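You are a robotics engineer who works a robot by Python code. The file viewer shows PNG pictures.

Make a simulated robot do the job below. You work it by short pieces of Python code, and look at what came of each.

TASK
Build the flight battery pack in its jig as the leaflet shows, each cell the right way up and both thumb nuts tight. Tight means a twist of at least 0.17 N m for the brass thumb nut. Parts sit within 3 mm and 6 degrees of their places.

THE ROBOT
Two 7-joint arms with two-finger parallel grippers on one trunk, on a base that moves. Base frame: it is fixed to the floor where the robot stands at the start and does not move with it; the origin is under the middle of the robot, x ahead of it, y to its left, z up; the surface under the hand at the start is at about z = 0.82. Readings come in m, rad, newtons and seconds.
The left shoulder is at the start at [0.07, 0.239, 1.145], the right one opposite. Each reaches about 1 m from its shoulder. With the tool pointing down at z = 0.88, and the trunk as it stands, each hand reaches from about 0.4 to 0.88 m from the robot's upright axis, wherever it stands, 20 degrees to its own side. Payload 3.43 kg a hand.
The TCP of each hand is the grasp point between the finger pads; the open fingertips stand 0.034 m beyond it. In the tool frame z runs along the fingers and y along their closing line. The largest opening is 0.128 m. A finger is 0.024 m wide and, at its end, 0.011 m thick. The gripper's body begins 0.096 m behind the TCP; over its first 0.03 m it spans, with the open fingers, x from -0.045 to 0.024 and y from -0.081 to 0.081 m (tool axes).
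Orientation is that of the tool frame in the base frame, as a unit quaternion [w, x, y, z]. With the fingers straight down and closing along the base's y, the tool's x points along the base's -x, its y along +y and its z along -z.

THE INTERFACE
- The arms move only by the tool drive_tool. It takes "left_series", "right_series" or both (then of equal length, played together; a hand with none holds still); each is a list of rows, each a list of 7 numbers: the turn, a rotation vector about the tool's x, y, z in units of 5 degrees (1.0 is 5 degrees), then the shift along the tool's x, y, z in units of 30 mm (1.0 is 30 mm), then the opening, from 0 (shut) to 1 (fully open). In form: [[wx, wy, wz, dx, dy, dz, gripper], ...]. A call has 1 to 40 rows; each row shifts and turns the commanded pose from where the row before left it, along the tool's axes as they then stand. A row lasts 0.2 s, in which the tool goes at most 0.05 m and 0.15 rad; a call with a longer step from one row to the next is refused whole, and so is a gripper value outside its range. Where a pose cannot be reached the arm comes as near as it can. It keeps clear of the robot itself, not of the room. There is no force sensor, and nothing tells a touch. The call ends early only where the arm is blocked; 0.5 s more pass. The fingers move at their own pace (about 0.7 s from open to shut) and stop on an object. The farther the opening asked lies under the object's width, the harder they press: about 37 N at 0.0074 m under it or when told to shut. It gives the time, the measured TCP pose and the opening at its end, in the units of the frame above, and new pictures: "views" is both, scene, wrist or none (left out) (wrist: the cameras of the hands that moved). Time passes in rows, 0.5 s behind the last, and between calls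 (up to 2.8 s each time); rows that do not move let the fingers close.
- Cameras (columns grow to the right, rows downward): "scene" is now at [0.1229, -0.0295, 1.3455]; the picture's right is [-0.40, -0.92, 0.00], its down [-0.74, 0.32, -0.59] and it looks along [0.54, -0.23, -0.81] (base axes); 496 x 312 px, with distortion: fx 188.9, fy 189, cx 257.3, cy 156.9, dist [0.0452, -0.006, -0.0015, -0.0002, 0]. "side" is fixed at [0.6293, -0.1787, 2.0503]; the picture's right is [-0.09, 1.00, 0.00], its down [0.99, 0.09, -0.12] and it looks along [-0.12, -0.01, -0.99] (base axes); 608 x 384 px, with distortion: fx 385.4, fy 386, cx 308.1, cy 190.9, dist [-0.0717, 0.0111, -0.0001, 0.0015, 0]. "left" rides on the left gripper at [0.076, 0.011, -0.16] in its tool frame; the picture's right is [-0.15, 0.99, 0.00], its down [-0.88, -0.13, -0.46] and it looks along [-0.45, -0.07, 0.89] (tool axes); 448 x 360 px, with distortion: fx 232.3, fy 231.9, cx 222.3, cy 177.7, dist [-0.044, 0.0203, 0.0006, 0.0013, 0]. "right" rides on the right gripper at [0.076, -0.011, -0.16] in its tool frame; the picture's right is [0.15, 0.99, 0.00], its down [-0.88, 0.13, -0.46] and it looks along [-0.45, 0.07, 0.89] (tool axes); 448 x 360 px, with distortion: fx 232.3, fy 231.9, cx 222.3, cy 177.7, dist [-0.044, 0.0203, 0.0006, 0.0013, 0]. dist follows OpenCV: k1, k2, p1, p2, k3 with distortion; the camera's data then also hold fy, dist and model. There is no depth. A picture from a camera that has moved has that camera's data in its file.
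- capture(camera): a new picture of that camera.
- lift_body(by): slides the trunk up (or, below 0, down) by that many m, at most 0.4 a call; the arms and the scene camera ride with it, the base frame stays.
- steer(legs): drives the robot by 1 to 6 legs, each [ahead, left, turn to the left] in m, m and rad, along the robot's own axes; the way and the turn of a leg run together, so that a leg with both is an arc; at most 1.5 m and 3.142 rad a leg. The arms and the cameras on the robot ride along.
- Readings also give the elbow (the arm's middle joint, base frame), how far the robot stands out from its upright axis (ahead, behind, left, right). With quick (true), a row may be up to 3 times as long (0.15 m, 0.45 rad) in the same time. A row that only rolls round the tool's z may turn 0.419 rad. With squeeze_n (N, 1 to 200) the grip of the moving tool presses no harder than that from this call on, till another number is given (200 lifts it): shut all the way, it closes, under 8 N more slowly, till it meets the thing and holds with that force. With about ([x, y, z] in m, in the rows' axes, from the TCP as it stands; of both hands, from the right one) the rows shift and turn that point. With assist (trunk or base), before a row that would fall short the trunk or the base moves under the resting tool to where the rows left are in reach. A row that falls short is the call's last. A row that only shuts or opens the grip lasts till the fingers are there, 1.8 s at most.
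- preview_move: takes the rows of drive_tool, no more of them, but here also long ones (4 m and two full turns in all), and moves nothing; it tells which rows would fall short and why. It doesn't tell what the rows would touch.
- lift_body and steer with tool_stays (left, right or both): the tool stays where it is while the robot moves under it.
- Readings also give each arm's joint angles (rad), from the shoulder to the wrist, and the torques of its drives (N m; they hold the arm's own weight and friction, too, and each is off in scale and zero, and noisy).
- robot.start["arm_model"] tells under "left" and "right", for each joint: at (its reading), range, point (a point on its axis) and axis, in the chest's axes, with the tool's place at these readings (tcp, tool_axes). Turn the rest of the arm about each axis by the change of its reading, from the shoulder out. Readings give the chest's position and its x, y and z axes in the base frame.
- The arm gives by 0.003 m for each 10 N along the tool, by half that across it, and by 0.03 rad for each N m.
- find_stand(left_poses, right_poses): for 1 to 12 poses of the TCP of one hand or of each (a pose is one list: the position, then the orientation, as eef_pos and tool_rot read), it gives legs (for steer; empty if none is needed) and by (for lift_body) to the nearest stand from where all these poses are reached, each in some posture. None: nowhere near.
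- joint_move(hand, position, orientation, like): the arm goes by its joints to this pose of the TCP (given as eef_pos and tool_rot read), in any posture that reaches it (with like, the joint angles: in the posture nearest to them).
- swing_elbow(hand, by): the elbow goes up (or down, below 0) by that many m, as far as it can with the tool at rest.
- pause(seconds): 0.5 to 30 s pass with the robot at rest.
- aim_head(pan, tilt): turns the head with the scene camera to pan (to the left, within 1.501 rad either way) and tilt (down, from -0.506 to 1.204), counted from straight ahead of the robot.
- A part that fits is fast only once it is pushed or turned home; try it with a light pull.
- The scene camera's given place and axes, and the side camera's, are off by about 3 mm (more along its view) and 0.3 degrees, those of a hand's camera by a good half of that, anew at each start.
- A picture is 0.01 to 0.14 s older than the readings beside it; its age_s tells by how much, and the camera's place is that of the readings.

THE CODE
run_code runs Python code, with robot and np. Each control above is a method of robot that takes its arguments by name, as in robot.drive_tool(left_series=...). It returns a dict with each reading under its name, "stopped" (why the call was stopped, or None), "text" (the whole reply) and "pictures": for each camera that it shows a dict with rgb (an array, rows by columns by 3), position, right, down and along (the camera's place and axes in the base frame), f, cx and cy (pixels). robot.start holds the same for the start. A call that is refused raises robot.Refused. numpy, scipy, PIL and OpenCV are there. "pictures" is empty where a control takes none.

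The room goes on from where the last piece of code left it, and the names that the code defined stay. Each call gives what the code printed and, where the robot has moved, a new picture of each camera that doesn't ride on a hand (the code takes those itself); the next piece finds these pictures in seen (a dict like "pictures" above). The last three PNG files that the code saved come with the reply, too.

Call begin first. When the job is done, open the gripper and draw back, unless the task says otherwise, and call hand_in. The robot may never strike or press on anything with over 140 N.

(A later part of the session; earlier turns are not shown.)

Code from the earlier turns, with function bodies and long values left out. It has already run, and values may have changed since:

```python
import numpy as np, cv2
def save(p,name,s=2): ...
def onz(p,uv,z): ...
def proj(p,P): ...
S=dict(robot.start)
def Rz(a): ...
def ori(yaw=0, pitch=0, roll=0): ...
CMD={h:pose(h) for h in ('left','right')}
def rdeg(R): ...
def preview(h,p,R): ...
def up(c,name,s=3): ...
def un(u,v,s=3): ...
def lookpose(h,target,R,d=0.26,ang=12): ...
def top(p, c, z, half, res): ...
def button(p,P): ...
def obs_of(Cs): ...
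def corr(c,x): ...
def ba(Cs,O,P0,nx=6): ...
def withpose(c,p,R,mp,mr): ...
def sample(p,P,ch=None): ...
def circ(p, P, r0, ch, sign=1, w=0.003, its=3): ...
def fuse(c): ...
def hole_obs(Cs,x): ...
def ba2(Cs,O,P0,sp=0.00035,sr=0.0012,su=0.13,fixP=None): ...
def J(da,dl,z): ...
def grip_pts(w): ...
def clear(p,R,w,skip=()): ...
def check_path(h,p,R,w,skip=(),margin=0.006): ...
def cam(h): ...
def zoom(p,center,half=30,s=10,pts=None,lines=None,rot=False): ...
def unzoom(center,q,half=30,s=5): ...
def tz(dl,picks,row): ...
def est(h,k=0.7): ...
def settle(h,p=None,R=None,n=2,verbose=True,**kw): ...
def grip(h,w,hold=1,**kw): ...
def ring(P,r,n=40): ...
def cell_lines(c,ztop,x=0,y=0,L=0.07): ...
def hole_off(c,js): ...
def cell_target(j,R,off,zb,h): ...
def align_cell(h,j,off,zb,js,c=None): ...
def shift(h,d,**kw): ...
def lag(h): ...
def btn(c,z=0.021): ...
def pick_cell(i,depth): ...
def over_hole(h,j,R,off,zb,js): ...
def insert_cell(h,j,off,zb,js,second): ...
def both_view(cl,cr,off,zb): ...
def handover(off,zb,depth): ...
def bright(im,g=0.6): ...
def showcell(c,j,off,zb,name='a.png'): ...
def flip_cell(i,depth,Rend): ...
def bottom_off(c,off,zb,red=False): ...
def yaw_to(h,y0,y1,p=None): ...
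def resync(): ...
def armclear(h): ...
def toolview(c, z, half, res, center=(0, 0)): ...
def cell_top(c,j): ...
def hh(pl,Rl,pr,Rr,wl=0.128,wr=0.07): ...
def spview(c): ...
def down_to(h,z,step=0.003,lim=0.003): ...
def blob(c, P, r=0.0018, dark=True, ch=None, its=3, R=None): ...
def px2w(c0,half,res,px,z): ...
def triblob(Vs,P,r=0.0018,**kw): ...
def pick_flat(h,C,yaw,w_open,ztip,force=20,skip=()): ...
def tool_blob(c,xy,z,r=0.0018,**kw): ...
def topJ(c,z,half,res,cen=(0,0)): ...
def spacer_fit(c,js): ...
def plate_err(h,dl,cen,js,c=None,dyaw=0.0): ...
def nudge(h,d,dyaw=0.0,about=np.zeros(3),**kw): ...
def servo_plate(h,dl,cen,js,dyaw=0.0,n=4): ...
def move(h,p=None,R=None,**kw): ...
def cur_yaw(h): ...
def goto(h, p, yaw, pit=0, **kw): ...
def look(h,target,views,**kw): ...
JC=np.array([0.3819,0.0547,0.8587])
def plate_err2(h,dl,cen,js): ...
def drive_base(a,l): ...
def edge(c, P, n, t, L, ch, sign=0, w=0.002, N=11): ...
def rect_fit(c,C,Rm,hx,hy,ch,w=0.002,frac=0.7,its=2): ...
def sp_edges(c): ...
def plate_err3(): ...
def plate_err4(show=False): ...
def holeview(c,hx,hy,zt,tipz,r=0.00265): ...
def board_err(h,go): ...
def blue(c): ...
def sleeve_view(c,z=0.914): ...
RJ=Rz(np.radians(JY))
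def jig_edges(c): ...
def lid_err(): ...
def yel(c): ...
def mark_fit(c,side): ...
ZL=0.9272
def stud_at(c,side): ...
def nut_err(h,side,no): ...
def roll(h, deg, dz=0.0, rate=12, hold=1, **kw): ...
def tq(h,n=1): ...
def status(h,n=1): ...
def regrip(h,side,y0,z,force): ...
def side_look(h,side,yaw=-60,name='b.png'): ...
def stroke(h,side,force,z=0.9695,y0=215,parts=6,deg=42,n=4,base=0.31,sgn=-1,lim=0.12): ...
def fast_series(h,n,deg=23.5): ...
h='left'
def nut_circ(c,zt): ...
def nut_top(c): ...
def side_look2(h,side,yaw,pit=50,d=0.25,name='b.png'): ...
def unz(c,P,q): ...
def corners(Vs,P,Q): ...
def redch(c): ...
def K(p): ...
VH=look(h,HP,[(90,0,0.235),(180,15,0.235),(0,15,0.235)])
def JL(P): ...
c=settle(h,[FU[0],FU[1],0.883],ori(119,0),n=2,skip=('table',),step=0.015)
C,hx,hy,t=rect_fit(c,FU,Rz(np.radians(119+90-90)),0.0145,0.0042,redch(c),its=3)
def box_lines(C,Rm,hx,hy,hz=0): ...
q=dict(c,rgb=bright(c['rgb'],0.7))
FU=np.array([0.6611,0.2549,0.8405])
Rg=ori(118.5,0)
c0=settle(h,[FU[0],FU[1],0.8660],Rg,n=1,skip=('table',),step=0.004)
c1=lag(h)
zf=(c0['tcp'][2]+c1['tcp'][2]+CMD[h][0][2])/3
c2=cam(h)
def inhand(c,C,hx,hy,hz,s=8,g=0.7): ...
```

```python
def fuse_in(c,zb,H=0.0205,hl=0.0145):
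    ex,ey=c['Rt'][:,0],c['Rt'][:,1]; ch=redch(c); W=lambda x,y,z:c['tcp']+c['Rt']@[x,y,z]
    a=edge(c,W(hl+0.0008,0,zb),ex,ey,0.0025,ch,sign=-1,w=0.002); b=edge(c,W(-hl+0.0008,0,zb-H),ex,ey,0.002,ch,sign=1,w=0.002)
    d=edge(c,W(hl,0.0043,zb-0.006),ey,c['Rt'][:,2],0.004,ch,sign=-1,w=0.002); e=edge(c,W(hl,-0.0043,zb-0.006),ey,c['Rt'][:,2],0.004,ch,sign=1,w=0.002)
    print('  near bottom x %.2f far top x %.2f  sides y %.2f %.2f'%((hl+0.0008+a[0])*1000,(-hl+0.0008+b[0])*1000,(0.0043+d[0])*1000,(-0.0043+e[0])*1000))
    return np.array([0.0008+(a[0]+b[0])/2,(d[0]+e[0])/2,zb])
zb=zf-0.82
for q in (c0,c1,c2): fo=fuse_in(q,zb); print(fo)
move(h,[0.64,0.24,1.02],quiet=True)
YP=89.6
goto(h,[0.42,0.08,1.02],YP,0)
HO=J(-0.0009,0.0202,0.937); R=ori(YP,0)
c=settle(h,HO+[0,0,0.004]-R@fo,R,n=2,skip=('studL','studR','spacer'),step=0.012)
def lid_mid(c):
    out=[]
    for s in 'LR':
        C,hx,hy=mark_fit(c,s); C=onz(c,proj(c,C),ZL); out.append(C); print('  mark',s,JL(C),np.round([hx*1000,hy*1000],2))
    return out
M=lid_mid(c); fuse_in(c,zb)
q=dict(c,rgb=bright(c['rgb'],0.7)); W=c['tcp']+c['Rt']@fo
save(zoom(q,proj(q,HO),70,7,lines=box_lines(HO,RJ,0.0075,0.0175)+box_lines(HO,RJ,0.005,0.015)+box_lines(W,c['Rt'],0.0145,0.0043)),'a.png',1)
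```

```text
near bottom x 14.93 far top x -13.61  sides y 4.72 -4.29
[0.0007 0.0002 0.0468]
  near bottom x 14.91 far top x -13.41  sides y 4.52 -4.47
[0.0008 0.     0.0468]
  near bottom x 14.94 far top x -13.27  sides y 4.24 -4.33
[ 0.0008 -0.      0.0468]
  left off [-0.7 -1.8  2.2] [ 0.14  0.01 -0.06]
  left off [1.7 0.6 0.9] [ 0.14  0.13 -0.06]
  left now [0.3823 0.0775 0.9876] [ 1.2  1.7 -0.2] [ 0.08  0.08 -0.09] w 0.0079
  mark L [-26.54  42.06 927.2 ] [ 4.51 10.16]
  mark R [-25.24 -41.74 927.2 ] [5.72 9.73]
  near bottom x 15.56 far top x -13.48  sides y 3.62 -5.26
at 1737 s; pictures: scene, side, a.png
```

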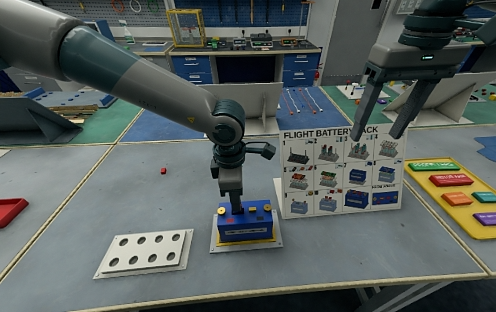

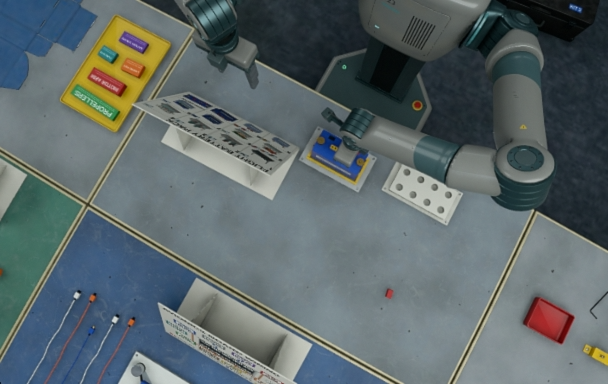

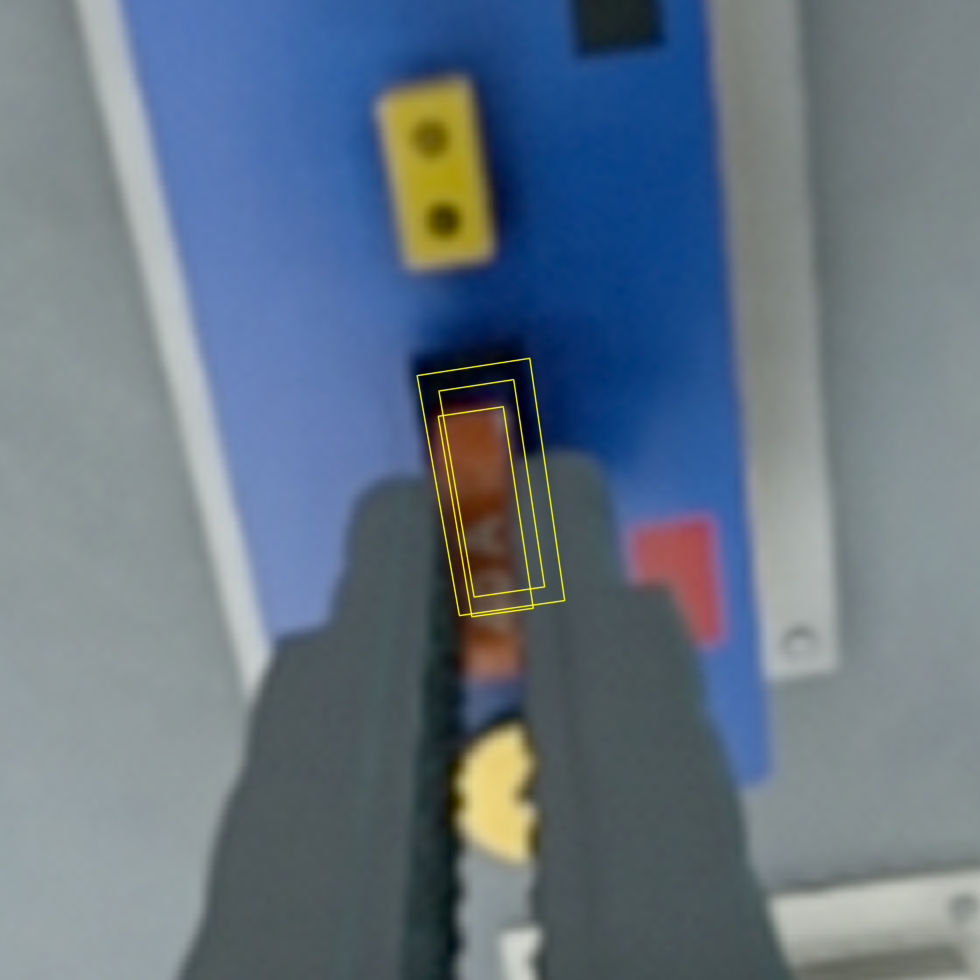

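```python
RL=Rz(np.radians(-0.45))
def holder_at(c):
    im=c['rgb'].astype(np.float32)
    Pn=np.mean([onz(c,proj(c,blob(c,J(-0.0009,dl,0.9393),0.002,ch=im[...,1])[0]),0.9393) for dl in (-0.0168,-0.0268)],0)
    C,hx,hy=mark_fit(c,'R'); C=onz(c,proj(c,C),ZL)
    A=Pn+RL@[0,0.042,0]; Bm=C+RL@[0.0251,0.0621,0]; A[2]=Bm[2]=0.937
    print('  by pins',JL(A),'by mark',JL(Bm)); return (A+Bm)/2
def fuse_err():
    c=cam(h); X=holder_at(c); e=X-(c['tcp']+c['Rt']@fo); print('  need',np.round(e*1000,2),'rot',np.round(rdeg(c['Rt']@ori(YP,0).T),2)); return e,c
fo=np.array([0.0008,0,zb])
for i in range(4):
    e,c=fuse_err()
    if abs(e[0])<0.0003 and abs(e[1])<0.00035: break
    nudge(h,[e[0]*0.8,e[1]*0.8,0])
q=dict(c,rgb=bright(c['rgb'],0.6)); W=c['tcp']+c['Rt']@fo; X=holder_at(c)
save(np.hstack([zoom(q,proj(q,X),28,10,lines=box_lines(X,RL,0.0075,0.0175)+box_lines(X,RL,0.005,0.015)+box_lines(W,c['Rt'],0.0145,0.0043)),zoom(q,proj(q,X),28,10)]),'a.png',1)
```

```text
by pins [ -0.23  20.12 937.  ] by mark [  0.09  20.26 937.  ]
  need [-0.28 -1.84 -3.81] rot [ 0.08  0.08 -0.09]
  by pins [ -5.52  18.9  937.  ] by mark [ -0.6   19.41 937.  ]
  need [-1.45 -0.27 -3.31] rot [ 0.15  0.03 -0.01]
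  by pins [ -0.44  20.13 937.  ] by mark [  0.05  20.27 937.  ]
  need [ 1.63 -0.41 -1.99] rot [ 0.12  0.08 -0.1 ]
  by pins [ -1.44  19.13 937.  ] by mark [ -1.14  19.12 937.  ]
  need [ 0.63 -0.41 -3.03] rot [ 0.11  0.13 -0.  ]
  by pins [ -1.44  19.13 937.  ] by mark [ -1.14  19.12 937.  ]
at 1740 s; pictures: scene, side, a.png
```

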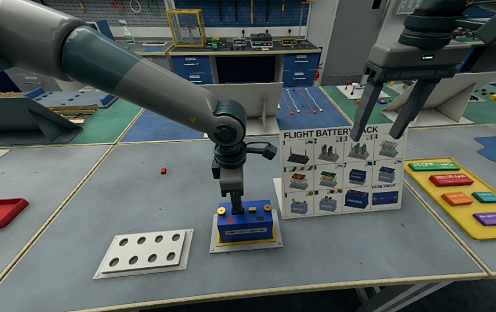

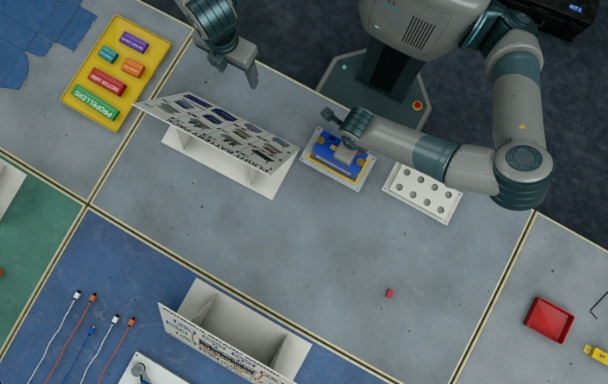

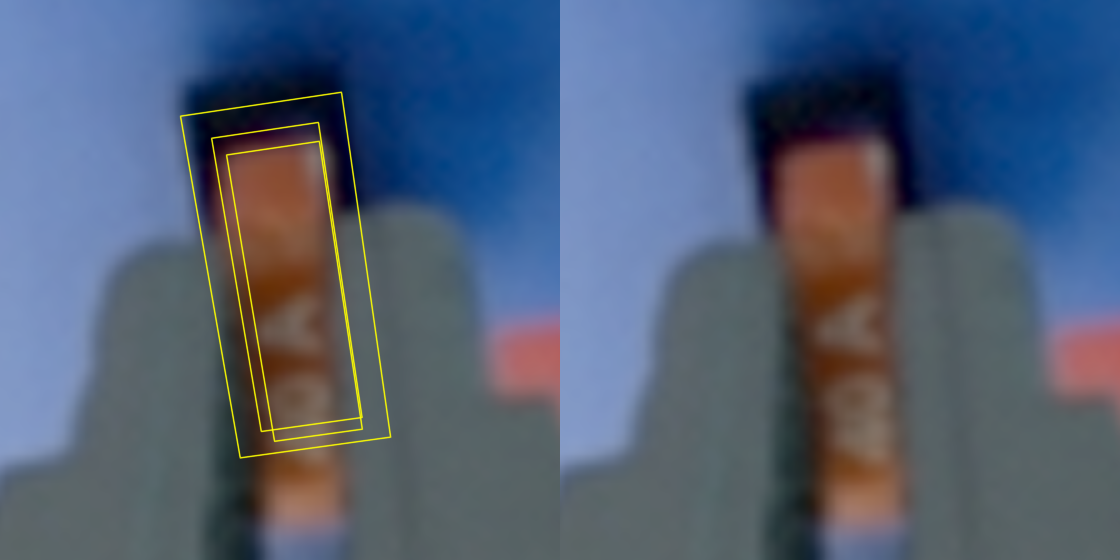

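```python
def holder_at(c):
    im=c['rgb'].astype(np.float32)
    Pn=np.mean([onz(c,proj(c,blob(c,J(-0.0009,dl,0.9393),0.002,ch=im[...,1])[0]),0.9393) for dl in (-0.0168,-0.0268)],0)
    C,hx,hy=mark_fit(c,'R'); C=onz(c,proj(c,C),ZL)
    A=Pn+RL@[0,0.042,0]; Bm=C+RL@[0.0251,0.0621,0]; A[2]=Bm[2]=0.937
    return (A+Bm)/2 if np.linalg.norm(A-Bm)<0.001 else Bm-[0.00015,0,0]
for i in range(4):
    e,c=fuse_err()
    if abs(e[0])<0.0004 and abs(e[1])<0.0004: break
    nudge(h,[e[0]*0.7,e[1]*0.7,0])
else: raise RuntimeError('not aligned')
for dz in (0.0005,-0.002,-0.005):
    c,ok=down_to(h,0.937+zb+dz,step=0.0015,lim=0.002); fuse_err(); fuse_in(c,zb)
    if not ok: break
q=dict(c,rgb=bright(c['rgb'],0.6)); X=holder_at(c)
save(zoom(q,proj(q,X),28,10),'a.png',1)
```

```text
need [ 0.4   0.54 -3.5 ] rot [ 0.12  0.06 -0.08]
  need [ 0.33  0.44 -3.71] rot [ 0.16  0.11 -0.09]
  need [ 0.03 -0.79 -4.1 ] rot [ 0.05  0.08 -0.09]
  need [ 0.   -0.72 -4.2 ] rot [ 0.05  0.08 -0.09]
Traceback (most recent call last):
  File "code130", line 11, in <module>
    else: raise RuntimeError('not aligned')
          ^^^^^^^^^^^^^^^^^^^^^^^^^^^^^^^^^
RuntimeError: not aligned
at 1743 s; pictures: scene, side
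```

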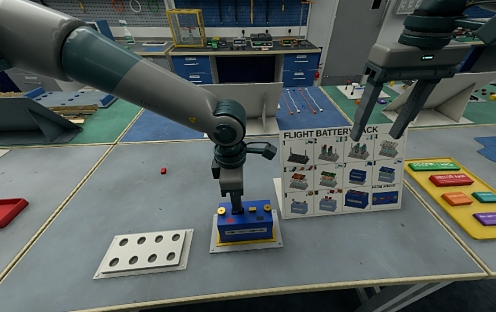

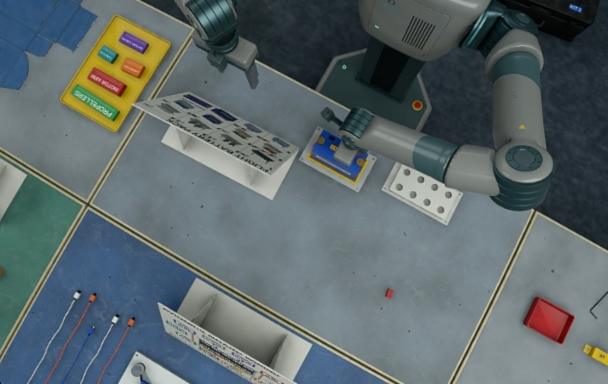

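```python
fuse_err()
c,ok=down_to(h,0.937+zb+0.0015,step=0.0015,lim=0.002)
for i in range(6):
    e,c=fuse_err()
    if abs(e[0])<0.0005 and abs(e[1])<0.0005: break
    nudge(h,[e[0]*0.6,e[1]*0.6,0])
else: raise RuntimeError('not aligned')
for dz in (-0.002,-0.005):
    c,ok=down_to(h,0.937+zb+dz,step=0.0015,lim=0.002); fuse_err(); fuse_in(c,zb)
    if not ok: break
q=dict(c,rgb=bright(c['rgb'],0.6)); X=holder_at(c)
save(zoom(q,proj(q,X),28,10),'a.png',1)
```

```text
need [-0.06  0.18 -3.47] rot [ 0.09  0.09 -0.06]
  lag mm [0.1 1.5 0.1] [ 0.11  0.09 -0.09] z 0.9854 w 0.0079
  need [-0.32  0.59 -1.59] rot [ 0.11  0.09 -0.09]
  need [-0.29  0.7  -1.48] rot [ 0.11  0.09 -0.09]
  need [ 0.48 -0.61 -1.13] rot [ 0.04  0.11 -0.05]
  need [ 0.46 -0.57 -1.14] rot [ 0.04  0.12 -0.05]
  need [-0.58  0.44 -1.87] rot [ 0.1   0.1  -0.06]
  need [-0.59  0.44 -1.86] rot [ 0.06  0.05 -0.06]
Traceback (most recent call last):
  File "code131", line 7, in <module>
    else: raise RuntimeError('not aligned')
          ^^^^^^^^^^^^^^^^^^^^^^^^^^^^^^^^^
RuntimeError: not aligned
at 1748 s; pictures: scene, side
```

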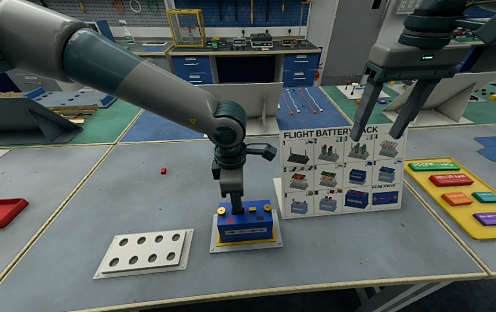

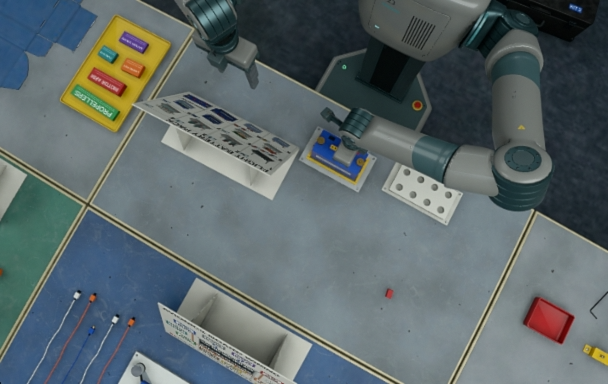

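```python
e,c=fuse_err()
for dz in (-0.0015,-0.004,-0.007):
    c,ok=down_to(h,0.937+zb+dz,step=0.0015,lim=0.002); fuse_err(); fuse_in(c,zb)
    if not ok: break
q=dict(c,rgb=bright(c['rgb'],0.6)); X=holder_at(c)
save(zoom(q,proj(q,X),28,10),'a.png',1)
```

```text
need [ 0.16  0.28 -1.6 ] rot [ 0.13  0.06 -0.06]
  lag mm [-0.7  0.8  0.5] [ 0.06  0.03 -0.08] z 0.9828 w 0.0079
  need [0.12 0.22 0.99] rot [ 0.06  0.03 -0.08]
  near bottom x 15.70 far top x -13.23  sides y 3.79 -5.15
  lag mm [-0.1  0.2  1.5] [ 0.07  0.08 -0.03] z 0.9813 w 0.0079
  need [0.16 0.2  2.49] rot [ 0.07  0.08 -0.03]
  near bottom x 15.61 far top x -13.28  sides y 3.57 -5.16
  lag mm [-0.1  0.9  3.3] [-0.07  0.04  0.02] z 0.9801 w 0.0079
  need [0.17 0.22 3.73] rot [-0.07  0.04  0.02]
  near bottom x 15.44 far top x -13.25  sides y 4.52 -5.14
at 1750 s; pictures: scene, side, a.png
```

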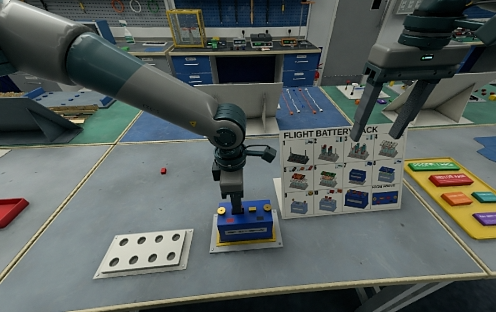

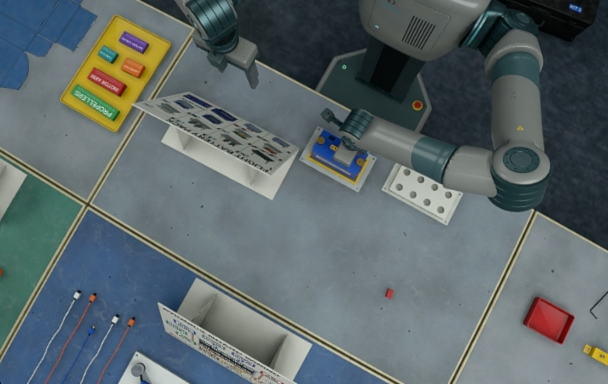

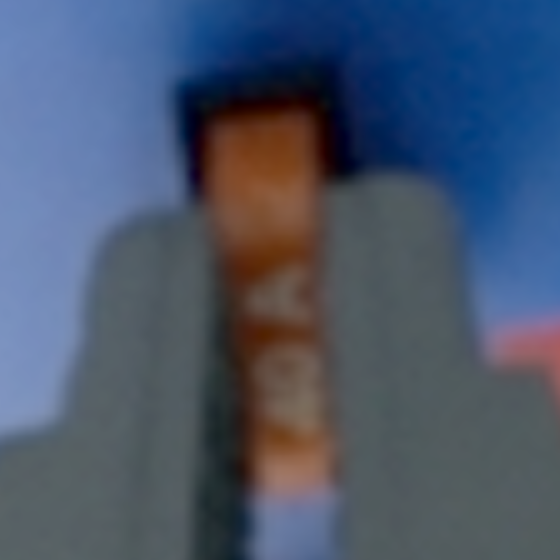

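```python
grip(h,0,hold=2,squeeze_n=200)
t0=np.array(S['left_joint torques'])
for i in range(5):
    shift(h,[0,0,-0.002],step=0.002); c=lag(h); e,c=fuse_err(); fuse_in(c,zb); print('   ',np.round(np.array(S['left_joint torques'])-t0,1))
    if c['tcp'][2]-CMD[h][0][2]>0.0065: break
q=dict(c,rgb=bright(c['rgb'],0.6)); X=holder_at(c)
save(zoom(q,proj(q,X),28,10),'a.png',1)
```

```text
left width 0.0079
  lag mm [0.2 2.1 3.6] [0.05 0.08 0.01] z 0.9785 w 0.0079
  need [0.12 0.14 5.35] rot [0.05 0.08 0.01]
  near bottom x 15.13 far top x -13.32  sides y 4.50 -5.20
    [-2.6 -1.9 -0.3 -0.4  0.  -0.6  0.1]
  lag mm [0.1 1.5 3. ] [ 0.07  0.12 -0.02] z 0.9758 w 0.0079
  need [0.06 0.16 8.05] rot [ 0.07  0.12 -0.02]
  near bottom x 14.47 far top x -13.30  sides y 3.76 -5.16
    [-0.7 -1.2  0.8 -1.3 -0.  -0.8  0.2]
  lag mm [-1.1  1.2  3.2] [0.03 0.06 0.04] z 0.9741 w 0.0079
  need [0.1  0.21 9.77] rot [0.03 0.06 0.04]
  near bottom x 14.17 far top x -13.31  sides y 3.88 -5.23
    [-2.2 -1.6  0.4  0.1  0.1 -0.7  0.2]
  lag mm [-1.1  2.   6.1] [-0.07  0.01  0.01] z 0.9749 w 0.0079
  need [0.09 0.28 8.93] rot [-0.07  0.01  0.01]
  near bottom x 14.09 far top x -13.28  sides y 4.28 -5.28
    [-3.4  0.2 -1.2  0.2 -0.1 -0.3  0.1]
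  lag mm [-1.2  2.   7.9] [-0.   -0.04  0.02] z 0.9748 w 0.0079
  need [0.   0.29 9.08] rot [-0.   -0.04  0.02]
  near bottom x 14.24 far top x -13.28  sides y 4.01 -5.23
    [-5.5 -1.6 -3.2  1.5  0.1 -0.6  0.2]
at 1755 s; pictures: scene, side, a.png
```

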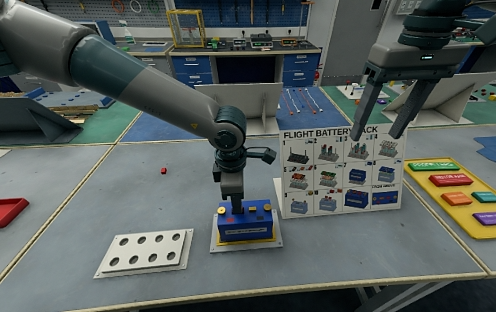

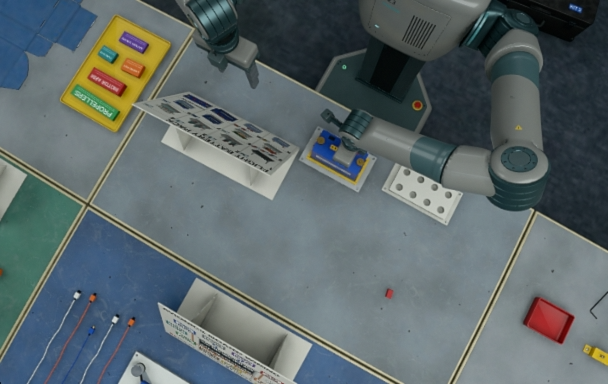

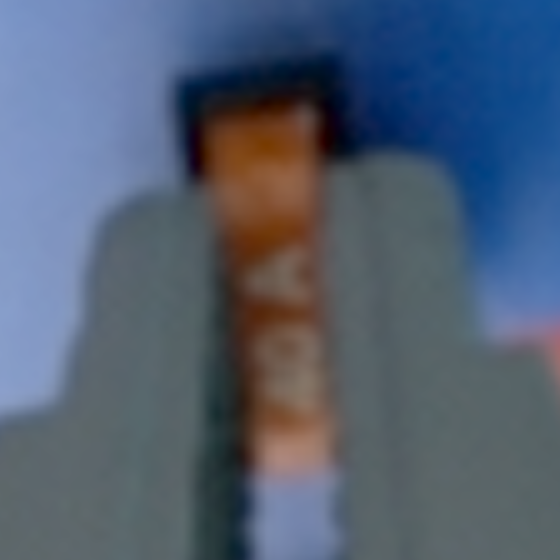

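```python
shift(h,[0,0,0.9762-CMD[h][0][2]],step=0.003); c=lag(h); fuse_err()
C,hx,hy=mark_fit(c,'R'); print('mark px',proj(c,C))
shift(h,[0,0,0.9695-CMD[h][0][2]],step=0.003); c=lag(h); fuse_err()
C,hx,hy=mark_fit(c,'R'); print('mark px',proj(c,C))
shift(h,[0,0,0.9740-CMD[h][0][2]],step=0.003); c=lag(h)
grip(h,0.026,hold=2); shift(h,[0,0,0.04],step=0.01); grip(h,0.10)
FP=J(-0.0009,0.0202,0.94)
VV=look(h,FP,[(90,0,0.24),(0,15,0.24)])
move(h,lookpose(h,FP,ori(-10,45),0.25,ang=10),ori(-10,45),hold=3,quiet=True); VV.append(cam(h))
save(np.hstack([zoom(dict(q,rgb=bright(q['rgb'],0.7)),proj(q,FP),32,7,rot=True,lines=box_lines(J(-0.0009,0.0202,0.9475),RL,0.0043,0.0142)) for q in VV]),'a.png',1)
```

```text
lag mm [-1.1  1.7 -2.4] [-0.03  0.18  0.02] z 0.9738 w 0.0079
  need [ 0.16  0.17 10.02] rot [-0.03  0.18  0.02]
mark px [241.973  74.694]
  lag mm [-0.9  1.5  5.1] [-0.1   0.01  0.05] z 0.9746 w 0.0079
  need [0.12 0.22 9.25] rot [-0.1   0.01  0.05]
mark px [242.0017  74.6962]
  lag mm [-0.9  1.6  0.6] [-0.1  -0.07  0.05] z 0.9746 w 0.0079
left width 0.0257
left width 0.0998
clock: 1766.2
left_eef_pos: [0.3567, -0.0839, 1.0209]
left_tool_rot: [0.277, 0.247, 0.925, -0.079]
left_gripper_width: 0.0998
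left_joint angles: [2.152, 0.166, -1.997, 2.515, -1.977, 1.283, -0.815]
left_joint torques: [21.86, 1.95, 3.64, 1.01, -0.66, 0.18, 0.43]
left_elbow: [0.459, 0.1567, 1.4157]
left hand out of reach, approached as far as the arm can: row 4 (row 4: joint 4 at its end (1 is at t
Traceback (most recent call last):
  File "code134", line 9, in <module>
    move(h,lookpose(h,FP,ori(-10,45),0.25,ang=10),ori(-10,45),hold=3,quiet=True); VV.append(cam(h))
    ~~~~^^^^^^^^^^^^^^^^^^^^^^^^^^^^^^^^^^^^^^^^^^^^^^^^^^^^^^^^^^^^^^^^^^^^^^^^
  File "code59", line 11, in move
    print(r['text'][:400]); CMD[h]=pose(h); raise RuntimeError(f'{h} ended {d:.3f} m, {a:.1f} deg off')
                                            ^^^^^^^^^^^^^^^^^^^^^^^^^^^^^^^^^^^^^^^^^^^^^^^^^^^^^^^^^^^
RuntimeError: left ended 0.019 m, 12.2 deg off
at 1766 s; pictures: scene, side
```

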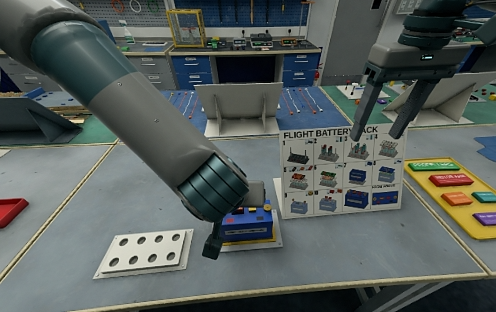

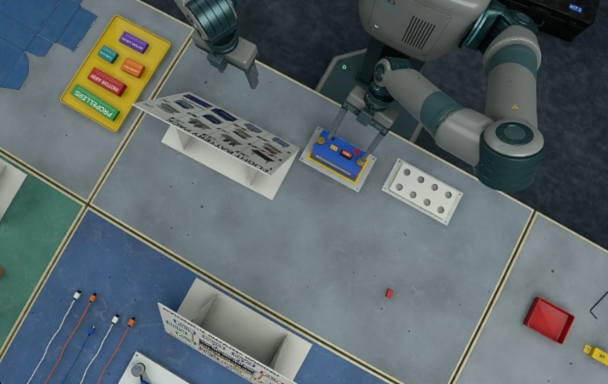

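```python
VV.append(cam(h))
save(np.vstack([np.hstack([zoom(dict(q,rgb=bright(q['rgb'],0.7)),proj(q,FP),32,7,rot=True,lines=L) for q in VV]) for L in (box_lines(J(-0.0009,0.0202,0.9475),RL,0.0043,0.0142)+box_lines(J(-0.0009,0.0202,0.937),RL,0.0075,0.0175),None)]),'a.png',1)
```

```text
at 1766 s; pictures: a.png
```

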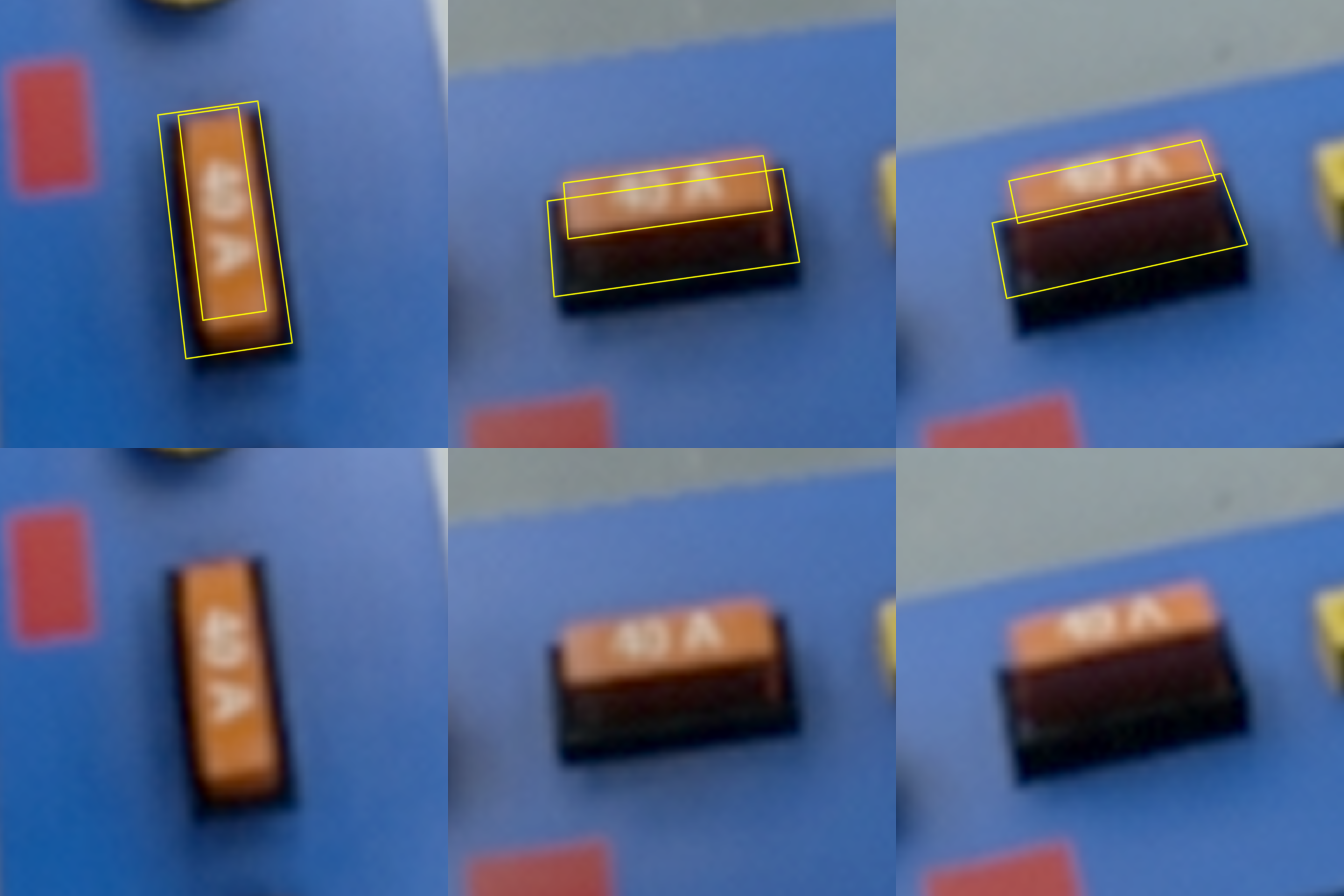

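```python
move(h,[0.42,0.12,1.05],ori(0,0),quiet=True)
CP=np.array([0.6794,0.3988,0.835]); Rg=ori(8.8,0)
move(h,[CP[0],CP[1],0.94],Rg,g=0.034/0.128,quiet=True)
c=settle(h,[CP[0],CP[1],0.880],Rg,n=2,skip=('table',),step=0.015)
def cap_meas(c,C,Rm,hl=0.0132,hw=0.008,H=0.015):
    # C: centre of top; Rm x points to the camera side. uses near bottom edge, far top edge and the two long top edges
    ex,ey=Rm[:,0],Rm[:,1]; ch=redch(c); C=np.array(C,float); dn=np.array([0,0,-H])
    for it in range(2):
        a=edge(c,C+ex*hl+dn,ex,ey,0.005,ch,sign=-1,w=0.002); b=edge(c,C-ex*hl,ex,ey,0.004,ch,sign=1,w=0.002)
        d=edge(c,C+ey*hw,ey,ex,0.010,ch,sign=-1,w=0.002); e=edge(c,C-ey*hw,ey,ex,0.010,ch,sign=1,w=0.002)
        C=C+ex*(a[0]+b[0])/2+ey*(d[0]+e[0])/2
    print('  len %.2f wid %.2f slope %.2f %.2f'%((2*hl+a[0]-b[0])*1000,(2*hw+d[0]-e[0])*1000,np.degrees(d[1]),np.degrees(e[1]))); return C
Rm=Rz(np.radians(188.8)); C=cap_meas(c,CP,Rm); print(C, np.round(c['Rt'].T@(C-c['tcp'])*1000,2))
q=dict(c,rgb=bright(c['rgb'],0.7))
save(np.hstack([zoom(q,proj(q,CP),35,8,lines=box_lines(C,Rm,0.0132,0.008,0.015)),zoom(q,proj(q,CP),35,8)]),'a.png',1)
```

```text
left off [ 0.1  0.7 -0.8] [-0.33 -0.14  0.  ]
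  left off [-0.1 -0.5 -0.3] [ 0.12 -0.22 -0.04]
  left now [0.6793 0.3982 0.8798] [-0.1 -0.6 -0.2] [ 0.15 -0.22 -0.03] w 0.0336
  len 25.26 wid 15.62 slope -0.50 -1.54
[0.6793 0.3991 0.835 ] [ 0.08  0.84 44.85]
at 1774 s; pictures: scene, side, a.png
```

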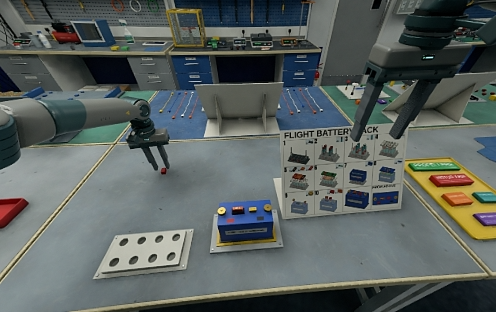

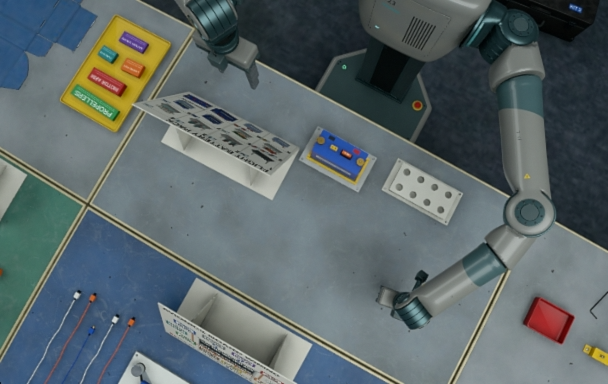

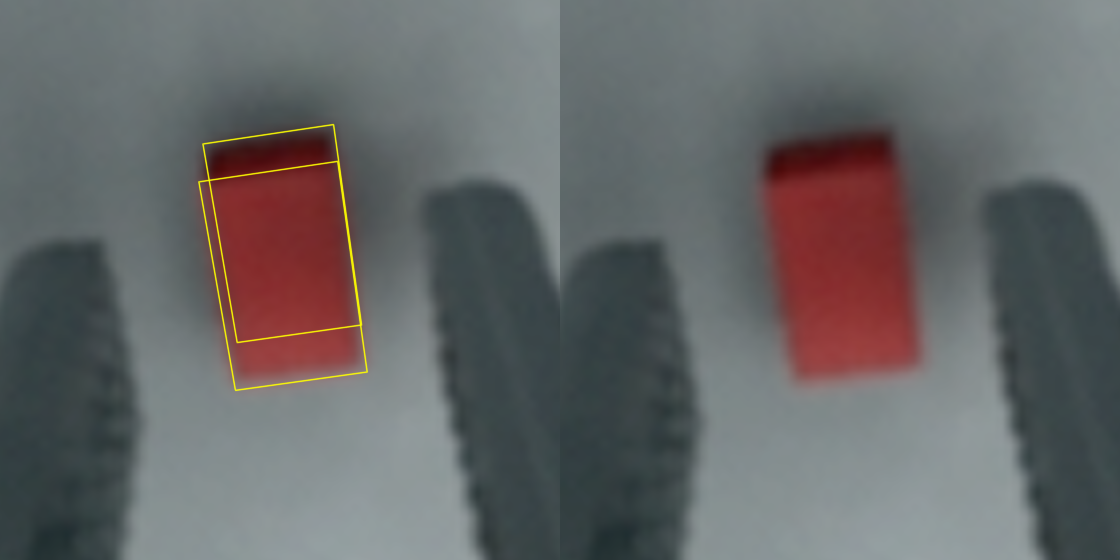

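```python
CP=np.array([0.6793,0.3990,0.835]); Rg=ori(8.0,0)
settle(h,[CP[0],CP[1],0.866],Rg,n=1,skip=('table',),step=0.006,verbose=False)
c0=settle(h,[CP[0],CP[1],0.8590],Rg,n=1,skip=('table',),step=0.004)
grip(h,0,hold=3,squeeze_n=25); c1=lag(h)
zc=(c0['tcp'][2]+c1['tcp'][2]+CMD[h][0][2])/3; print(zc)
shift(h,[0,0,0.012],step=0.004); shift(h,[0,0,0.05]); c2=cam(h)
def cap_in(c,zt):
    Rm=c['Rt']@np.diag([1,-1,-1]); C=cap_meas(c,c['tcp']+c['Rt']@[0,0,zt],Rm,hl=0.0127,hw=0.0078); o=c['Rt'].T@(C-c['tcp']); print('  cap in hand',np.round(o*1000,2)); return o
os_=[cap_in(q,zc-0.835) for q in (c0,c1,c2)]
save(np.hstack([inhand(q,o,0.0127,0.0078,0.015) for q,o in zip((c0,c1,c2),os_)]),'a.png',1)
```

```text
left off [-1.1 -0.4 -0.1] [-0.16  0.14 -0.26]
  left now [0.6792 0.3992 0.8588] [-0.1  0.2 -0.2] [-0.19  0.19 -0.28] w 0.0336
left width 0.0155
  lag mm [-0.5  0.5 -0.5] [-0.3  -0.03  0.11] z 0.8585 w 0.0155
0.8587660637674537
  len 25.25 wid 15.81 slope 1.24 -0.27
  cap in hand [ 0.41  0.48 23.77]
  len 25.02 wid 15.18 slope -0.32 -2.35
  cap in hand [ 0.79 -0.24 23.77]
  len 24.92 wid 15.15 slope 0.07 -2.04
  cap in hand [ 0.89 -0.28 23.77]
at 1781 s; pictures: scene, side, a.png
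```

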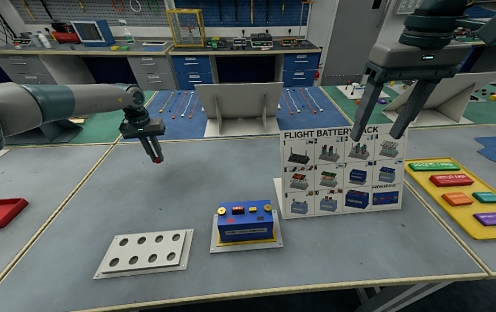

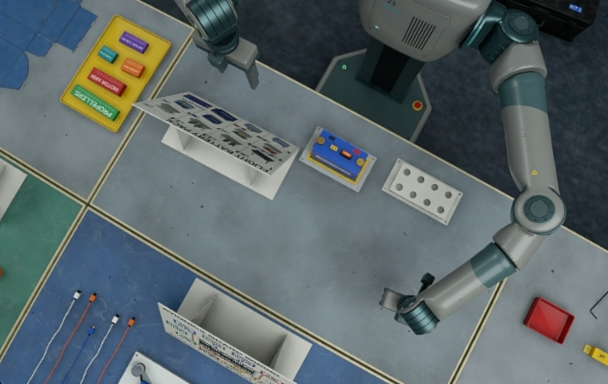

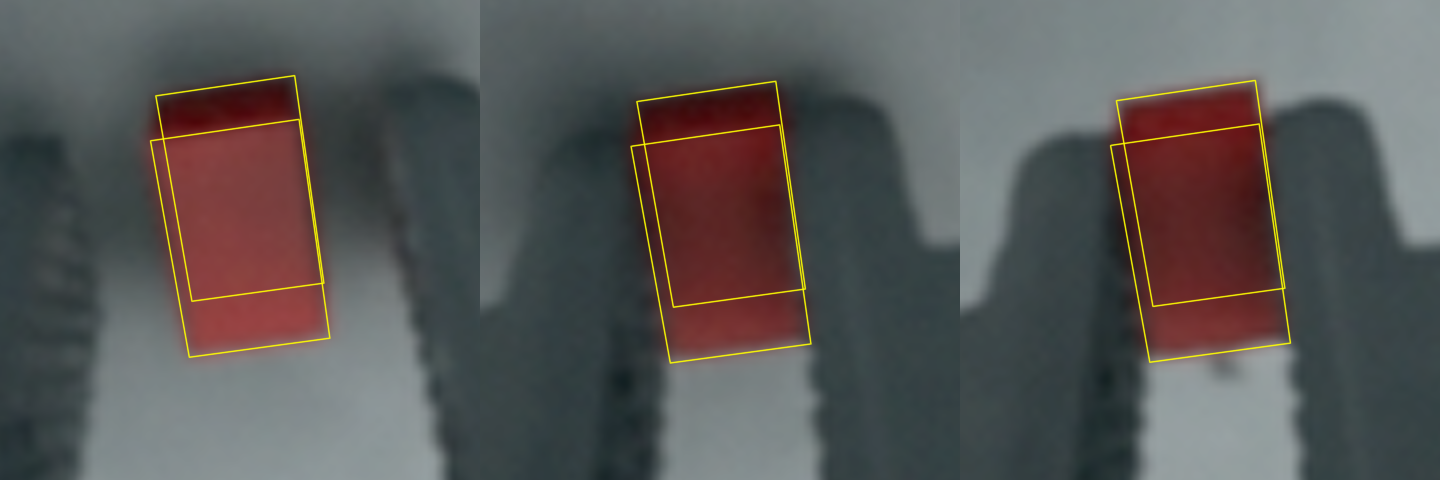

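```python
co=np.array([0.0008,0,zc-0.82])
move(h,[0.64,0.33,1.03],quiet=True)
goto(h,[0.42,0.08,1.03],YP,0)
CN=J(-0.0009,-0.0218,0.9393); R=ori(YP,0)
# first from 25 mm to the left, where the connector is in view
move(h,CN+[0,0.028,0.018]-R@co,R,quiet=True,hold=3,skip=('studL','studR','spacer'),step=0.015)
c=cam(h); im=c['rgb'].astype(np.float32)
Cm=onz(c,proj(c,mark_fit(c,'R')[0]),ZL)
Cc,hx,hy,t=rect_fit(c,CN,RL,0.006,0.011,im[...,0]+im[...,1]-im[...,2],w=0.0015,its=3); Cc=onz(c,proj(c,Cc),0.9393)
Pn=[onz(c,proj(c,blob(c,J(-0.0009,dl,0.9393),0.002,ch=im[...,1])[0]),0.9393) for dl in (-0.0168,-0.0268)]
print(np.round(RL.T@(Cc-Cm)*1000,2),hx,hy,t,[np.round(RL.T@(p_-Cm)*1000,2) for p_ in Pn]); cap_in(c,zc-0.835)
q=dict(c,rgb=bright(c['rgb'],0.7)); im1=zoom(q,proj(q,CN+[0,0.005,0]),50,6,lines=box_lines(Cc,RL,0.006,0.011))
move(h,CN+[0,0,0.018]-R@co,R,quiet=True,skip='all')
c=settle(h,CN+[0,0,0.003]-R@co,R,n=1,skip='all',step=0.006)
REL_C=np.array([0.0249,0.0200,0])
def cap_err():
    c=cam(h); C,hx,hy=mark_fit(c,'R'); X=onz(c,proj(c,C),ZL)+RL@REL_C; X[2]=0.9393
    e=X-(c['tcp']+c['Rt']@co); print('  need',np.round(e*1000,2),'mark',np.round([hx*1000,hy*1000],2),'rot',np.round(rdeg(c['Rt']@ori(YP,0).T),2)); return e,c
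e,c=cap_err(); q=dict(c,rgb=bright(c['rgb'],0.7))
save(np.hstack([im1,zoom(q,proj(q,CN),50,6,lines=box_lines(c['tcp']+c['Rt']@co+e,RL,0.006,0.011))]),'a.png',1)
```

```text
[24.87 19.38 12.1 ] 0.005596859015697248 0.01096913449640523 0.07679515194444418 [array([24.87, 25.1 , 12.1 ]), array([24.79, 15.02, 12.1 ])]
  len 27.46 wid 15.08 slope 0.15 -1.93
  cap in hand [ 0.02 -0.23 23.77]
  left off [ 0.7 -0.8  0.6] [-0.04  0.06 -0.07]
  left now [0.382  0.0347 0.9822] [1.1 1.  1.1] [-0.03  0.01 -0.08] w 0.0155
  need [-0.3  -0.82 -4.11] mark [5.68 9.7 ] rot [-0.03  0.01 -0.08]
at 1790 s; pictures: scene, side, a.png
```

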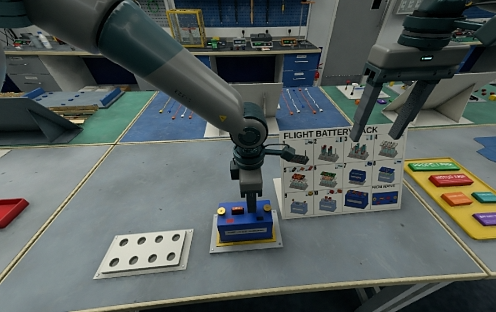

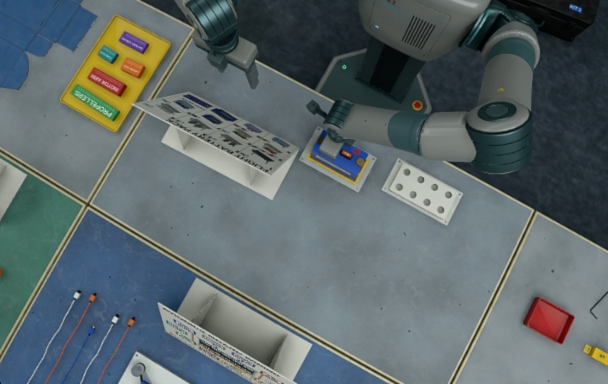

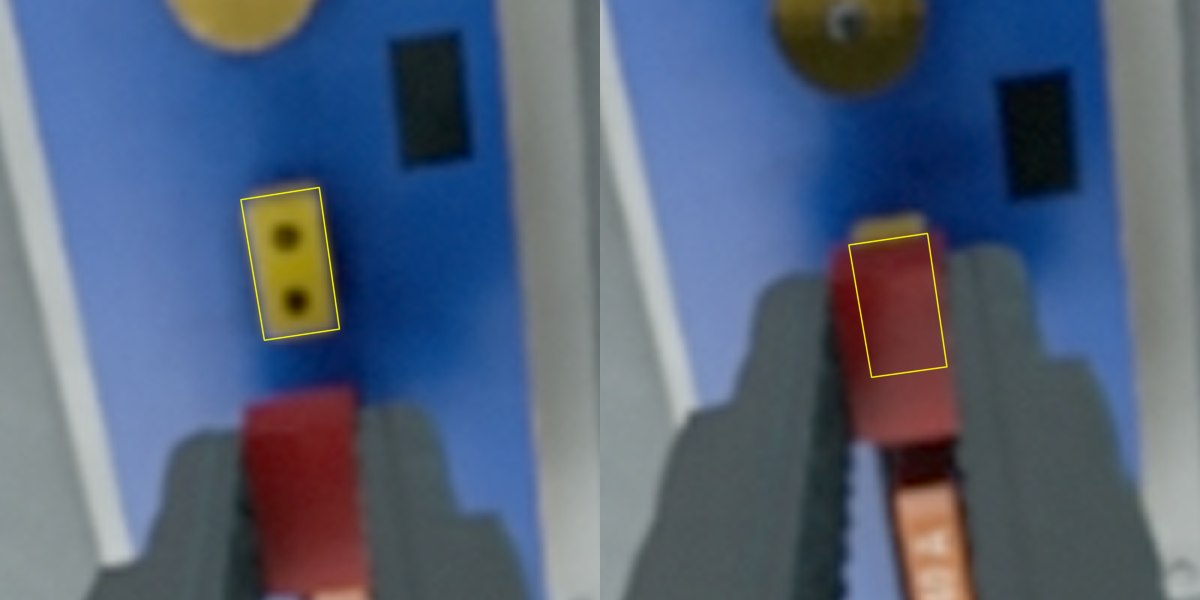

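```python
nudge(h,[-0.0003,-0.0007,-0.0015]); 
for i in range(5):
    e,c=cap_err()
    if abs(e[0])<0.0004 and abs(e[1])<0.0004: break
    nudge(h,[e[0]*0.6,e[1]*0.6,0])
e,c=cap_err()
if np.abs(e[:2]).max()<0.0007:
    for dz in (-0.001,-0.003,-0.005):
        c,ok=down_to(h,0.9393+co[2]+dz,step=0.0015,lim=0.003); cap_err(); cap_in(c,zc-0.835)
        if not ok: break
q=dict(c,rgb=bright(c['rgb'],0.7)); save(zoom(q,proj(q,CN),28,10),'a.png',1)
```

```text
need [-0.41 -0.07 -2.22] mark [5.66 9.69] rot [-0.03 -0.01 -0.08]
  need [-0.28 -0.13 -2.17] mark [5.66 9.69] rot [-0.02 -0.01 -0.08]
  need [-0.29 -0.13 -2.17] mark [5.67 9.72] rot [-0.02 -0.01 -0.08]
  lag mm [ 0.2 -0.1 -0.5] [-0.07  0.02 -0.02] z 0.9766 w 0.0155
  need [0.34 0.24 1.51] mark [5.67 9.74] rot [-0.07  0.02 -0.02]
  len 26.67 wid 15.17 slope 0.29 -1.67
  cap in hand [ 0.7  -0.27 23.77]
  lag mm [ 0.9 -0.  -0.3] [-0.01  0.04 -0.04] z 0.9747 w 0.0155
  need [-0.01 -0.26  3.32] mark [5.62 9.68] rot [-0.01  0.04 -0.04]
  len 26.67 wid 15.17 slope 0.47 -2.11
  cap in hand [ 0.69 -0.24 23.77]
  lag mm [ 0.8 -0.4  0.3] [ 0.03  0.01 -0.01] z 0.9734 w 0.0155
  need [-0.09  0.52  4.7 ] mark [5.64 9.73] rot [ 0.03  0.01 -0.01]
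  len 26.38 wid 15.27 slope -0.14 -2.24
  cap in hand [ 0.74 -0.23 23.77]
at 1794 s; pictures: scene, side, a.png
```

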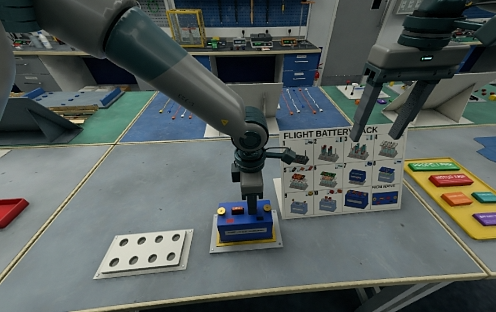

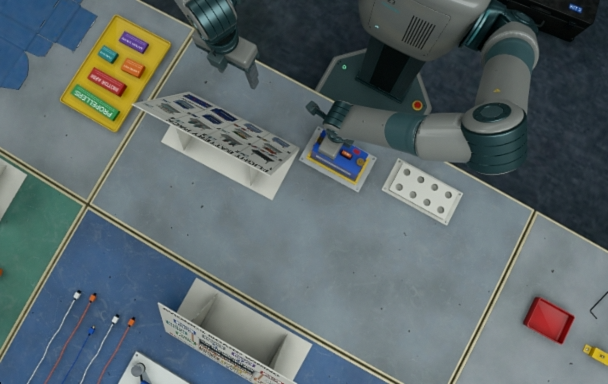

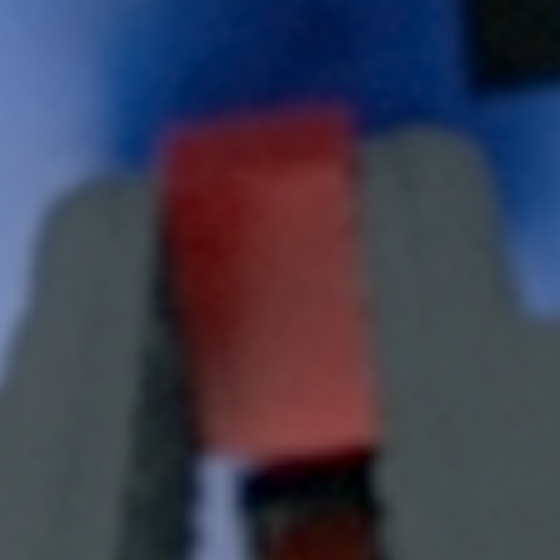

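```python
grip(h,0,hold=2,squeeze_n=200)
t0=np.array(S['left_joint torques'])
for i in range(8):
    shift(h,[0,0,-0.002],step=0.002); c=lag(h); e,c=cap_err(); cap_in(c,zc-0.835); print('   ',np.round(np.array(S['left_joint torques'])-t0,1))
    if c['tcp'][2]-CMD[h][0][2]>0.0062: break
q=dict(c,rgb=bright(c['rgb'],0.7)); save(zoom(q,proj(q,CN),28,10),'a.png',1)
```

```text
left width 0.0155
  lag mm [0.2 0.1 0. ] [ 0.06 -0.01 -0.1 ] z 0.9711 w 0.0155
  need [0.4  0.11 6.97] mark [5.64 9.69] rot [ 0.06 -0.01 -0.1 ]
  len 26.28 wid 15.25 slope 0.08 -2.22
  cap in hand [ 0.83 -0.2  23.77]
    [ 0.1 -1.5 -0.7  1.1  0.1 -0.2  0.1]
  lag mm [ 0.7  0.8 -0.6] [-0.03 -0.01 -0.13] z 0.9684 w 0.0155
  need [-0.01  0.07  9.63] mark [5.64 9.68] rot [-0.03 -0.01 -0.13]
  len 26.05 wid 15.17 slope 0.14 -1.71
  cap in hand [ 0.96 -0.24 23.77]
    [-1.4 -2.  -1.  -0.  -0.2 -0.1  0. ]
  lag mm [ 0.6  0.1 -0.7] [ 0.    0.02 -0.07] z 0.9664 w 0.0155
  need [-0.15 -0.09 11.67] mark [5.78 9.76] rot [ 0.    0.02 -0.07]
  len 26.12 wid 15.40 slope 0.65 -2.01
  cap in hand [ 0.86 -0.24 23.77]
    [-0.8 -2.2 -0.1  0.1 -0.1 -0.2  0. ]
  lag mm [-0.1 -0.5  1.2] [-0.29  0.03  0.04] z 0.9663 w 0.0155
  need [-0.05  0.01 11.75] mark [5.69 9.69] rot [-0.29  0.03  0.04]
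  len 26.02 wid 15.23 slope 0.37 -2.01
  cap in hand [ 0.98 -0.21 23.77]
    [-2.3 -1.3 -0.9  1.1 -0.2  0.   0. ]
  lag mm [-0.2 -0.5  3.2] [-0.28  0.02  0.04] z 0.9663 w 0.0155
  need [-0.06 -0.01 11.8 ] mark [5.67 9.67] rot [-0.28  0.02  0.04]
  len 26.05 wid 15.16 slope 0.07 -1.97
  cap in hand [ 0.97 -0.26 23.77]
    [-5.1 -3.2 -2.8  1.6 -0.1 -0.2  0. ]
  lag mm [-0.3 -0.6  5.1] [-0.31 -0.08  0.05] z 0.9662 w 0.0155
  need [-0.06 -0.03 11.86] mark [5.68 9.66] rot [-0.31 -0.08  0.05]
  len 26.06 wid 15.21 slope 0.33 -1.85
  cap in hand [ 0.99 -0.24 23.77]
    [-7.4 -4.7 -3.   3.1  0.1 -0.4  0.1]
  lag mm [-0.2 -0.5  7.2] [-0.26 -0.09  0.04] z 0.9662 w 0.0155
  need [-0.06 -0.02 11.82] mark [5.67 9.66] rot [-0.26 -0.09  0.04]
  len 26.08 wid 15.28 slope 0.11 -1.96
  cap in hand [ 1.   -0.24 23.77]
    [-8.8 -4.4 -4.5  2.2 -0.2 -0.5 -0.1]
at 1799 s; pictures: scene, side, a.png
```

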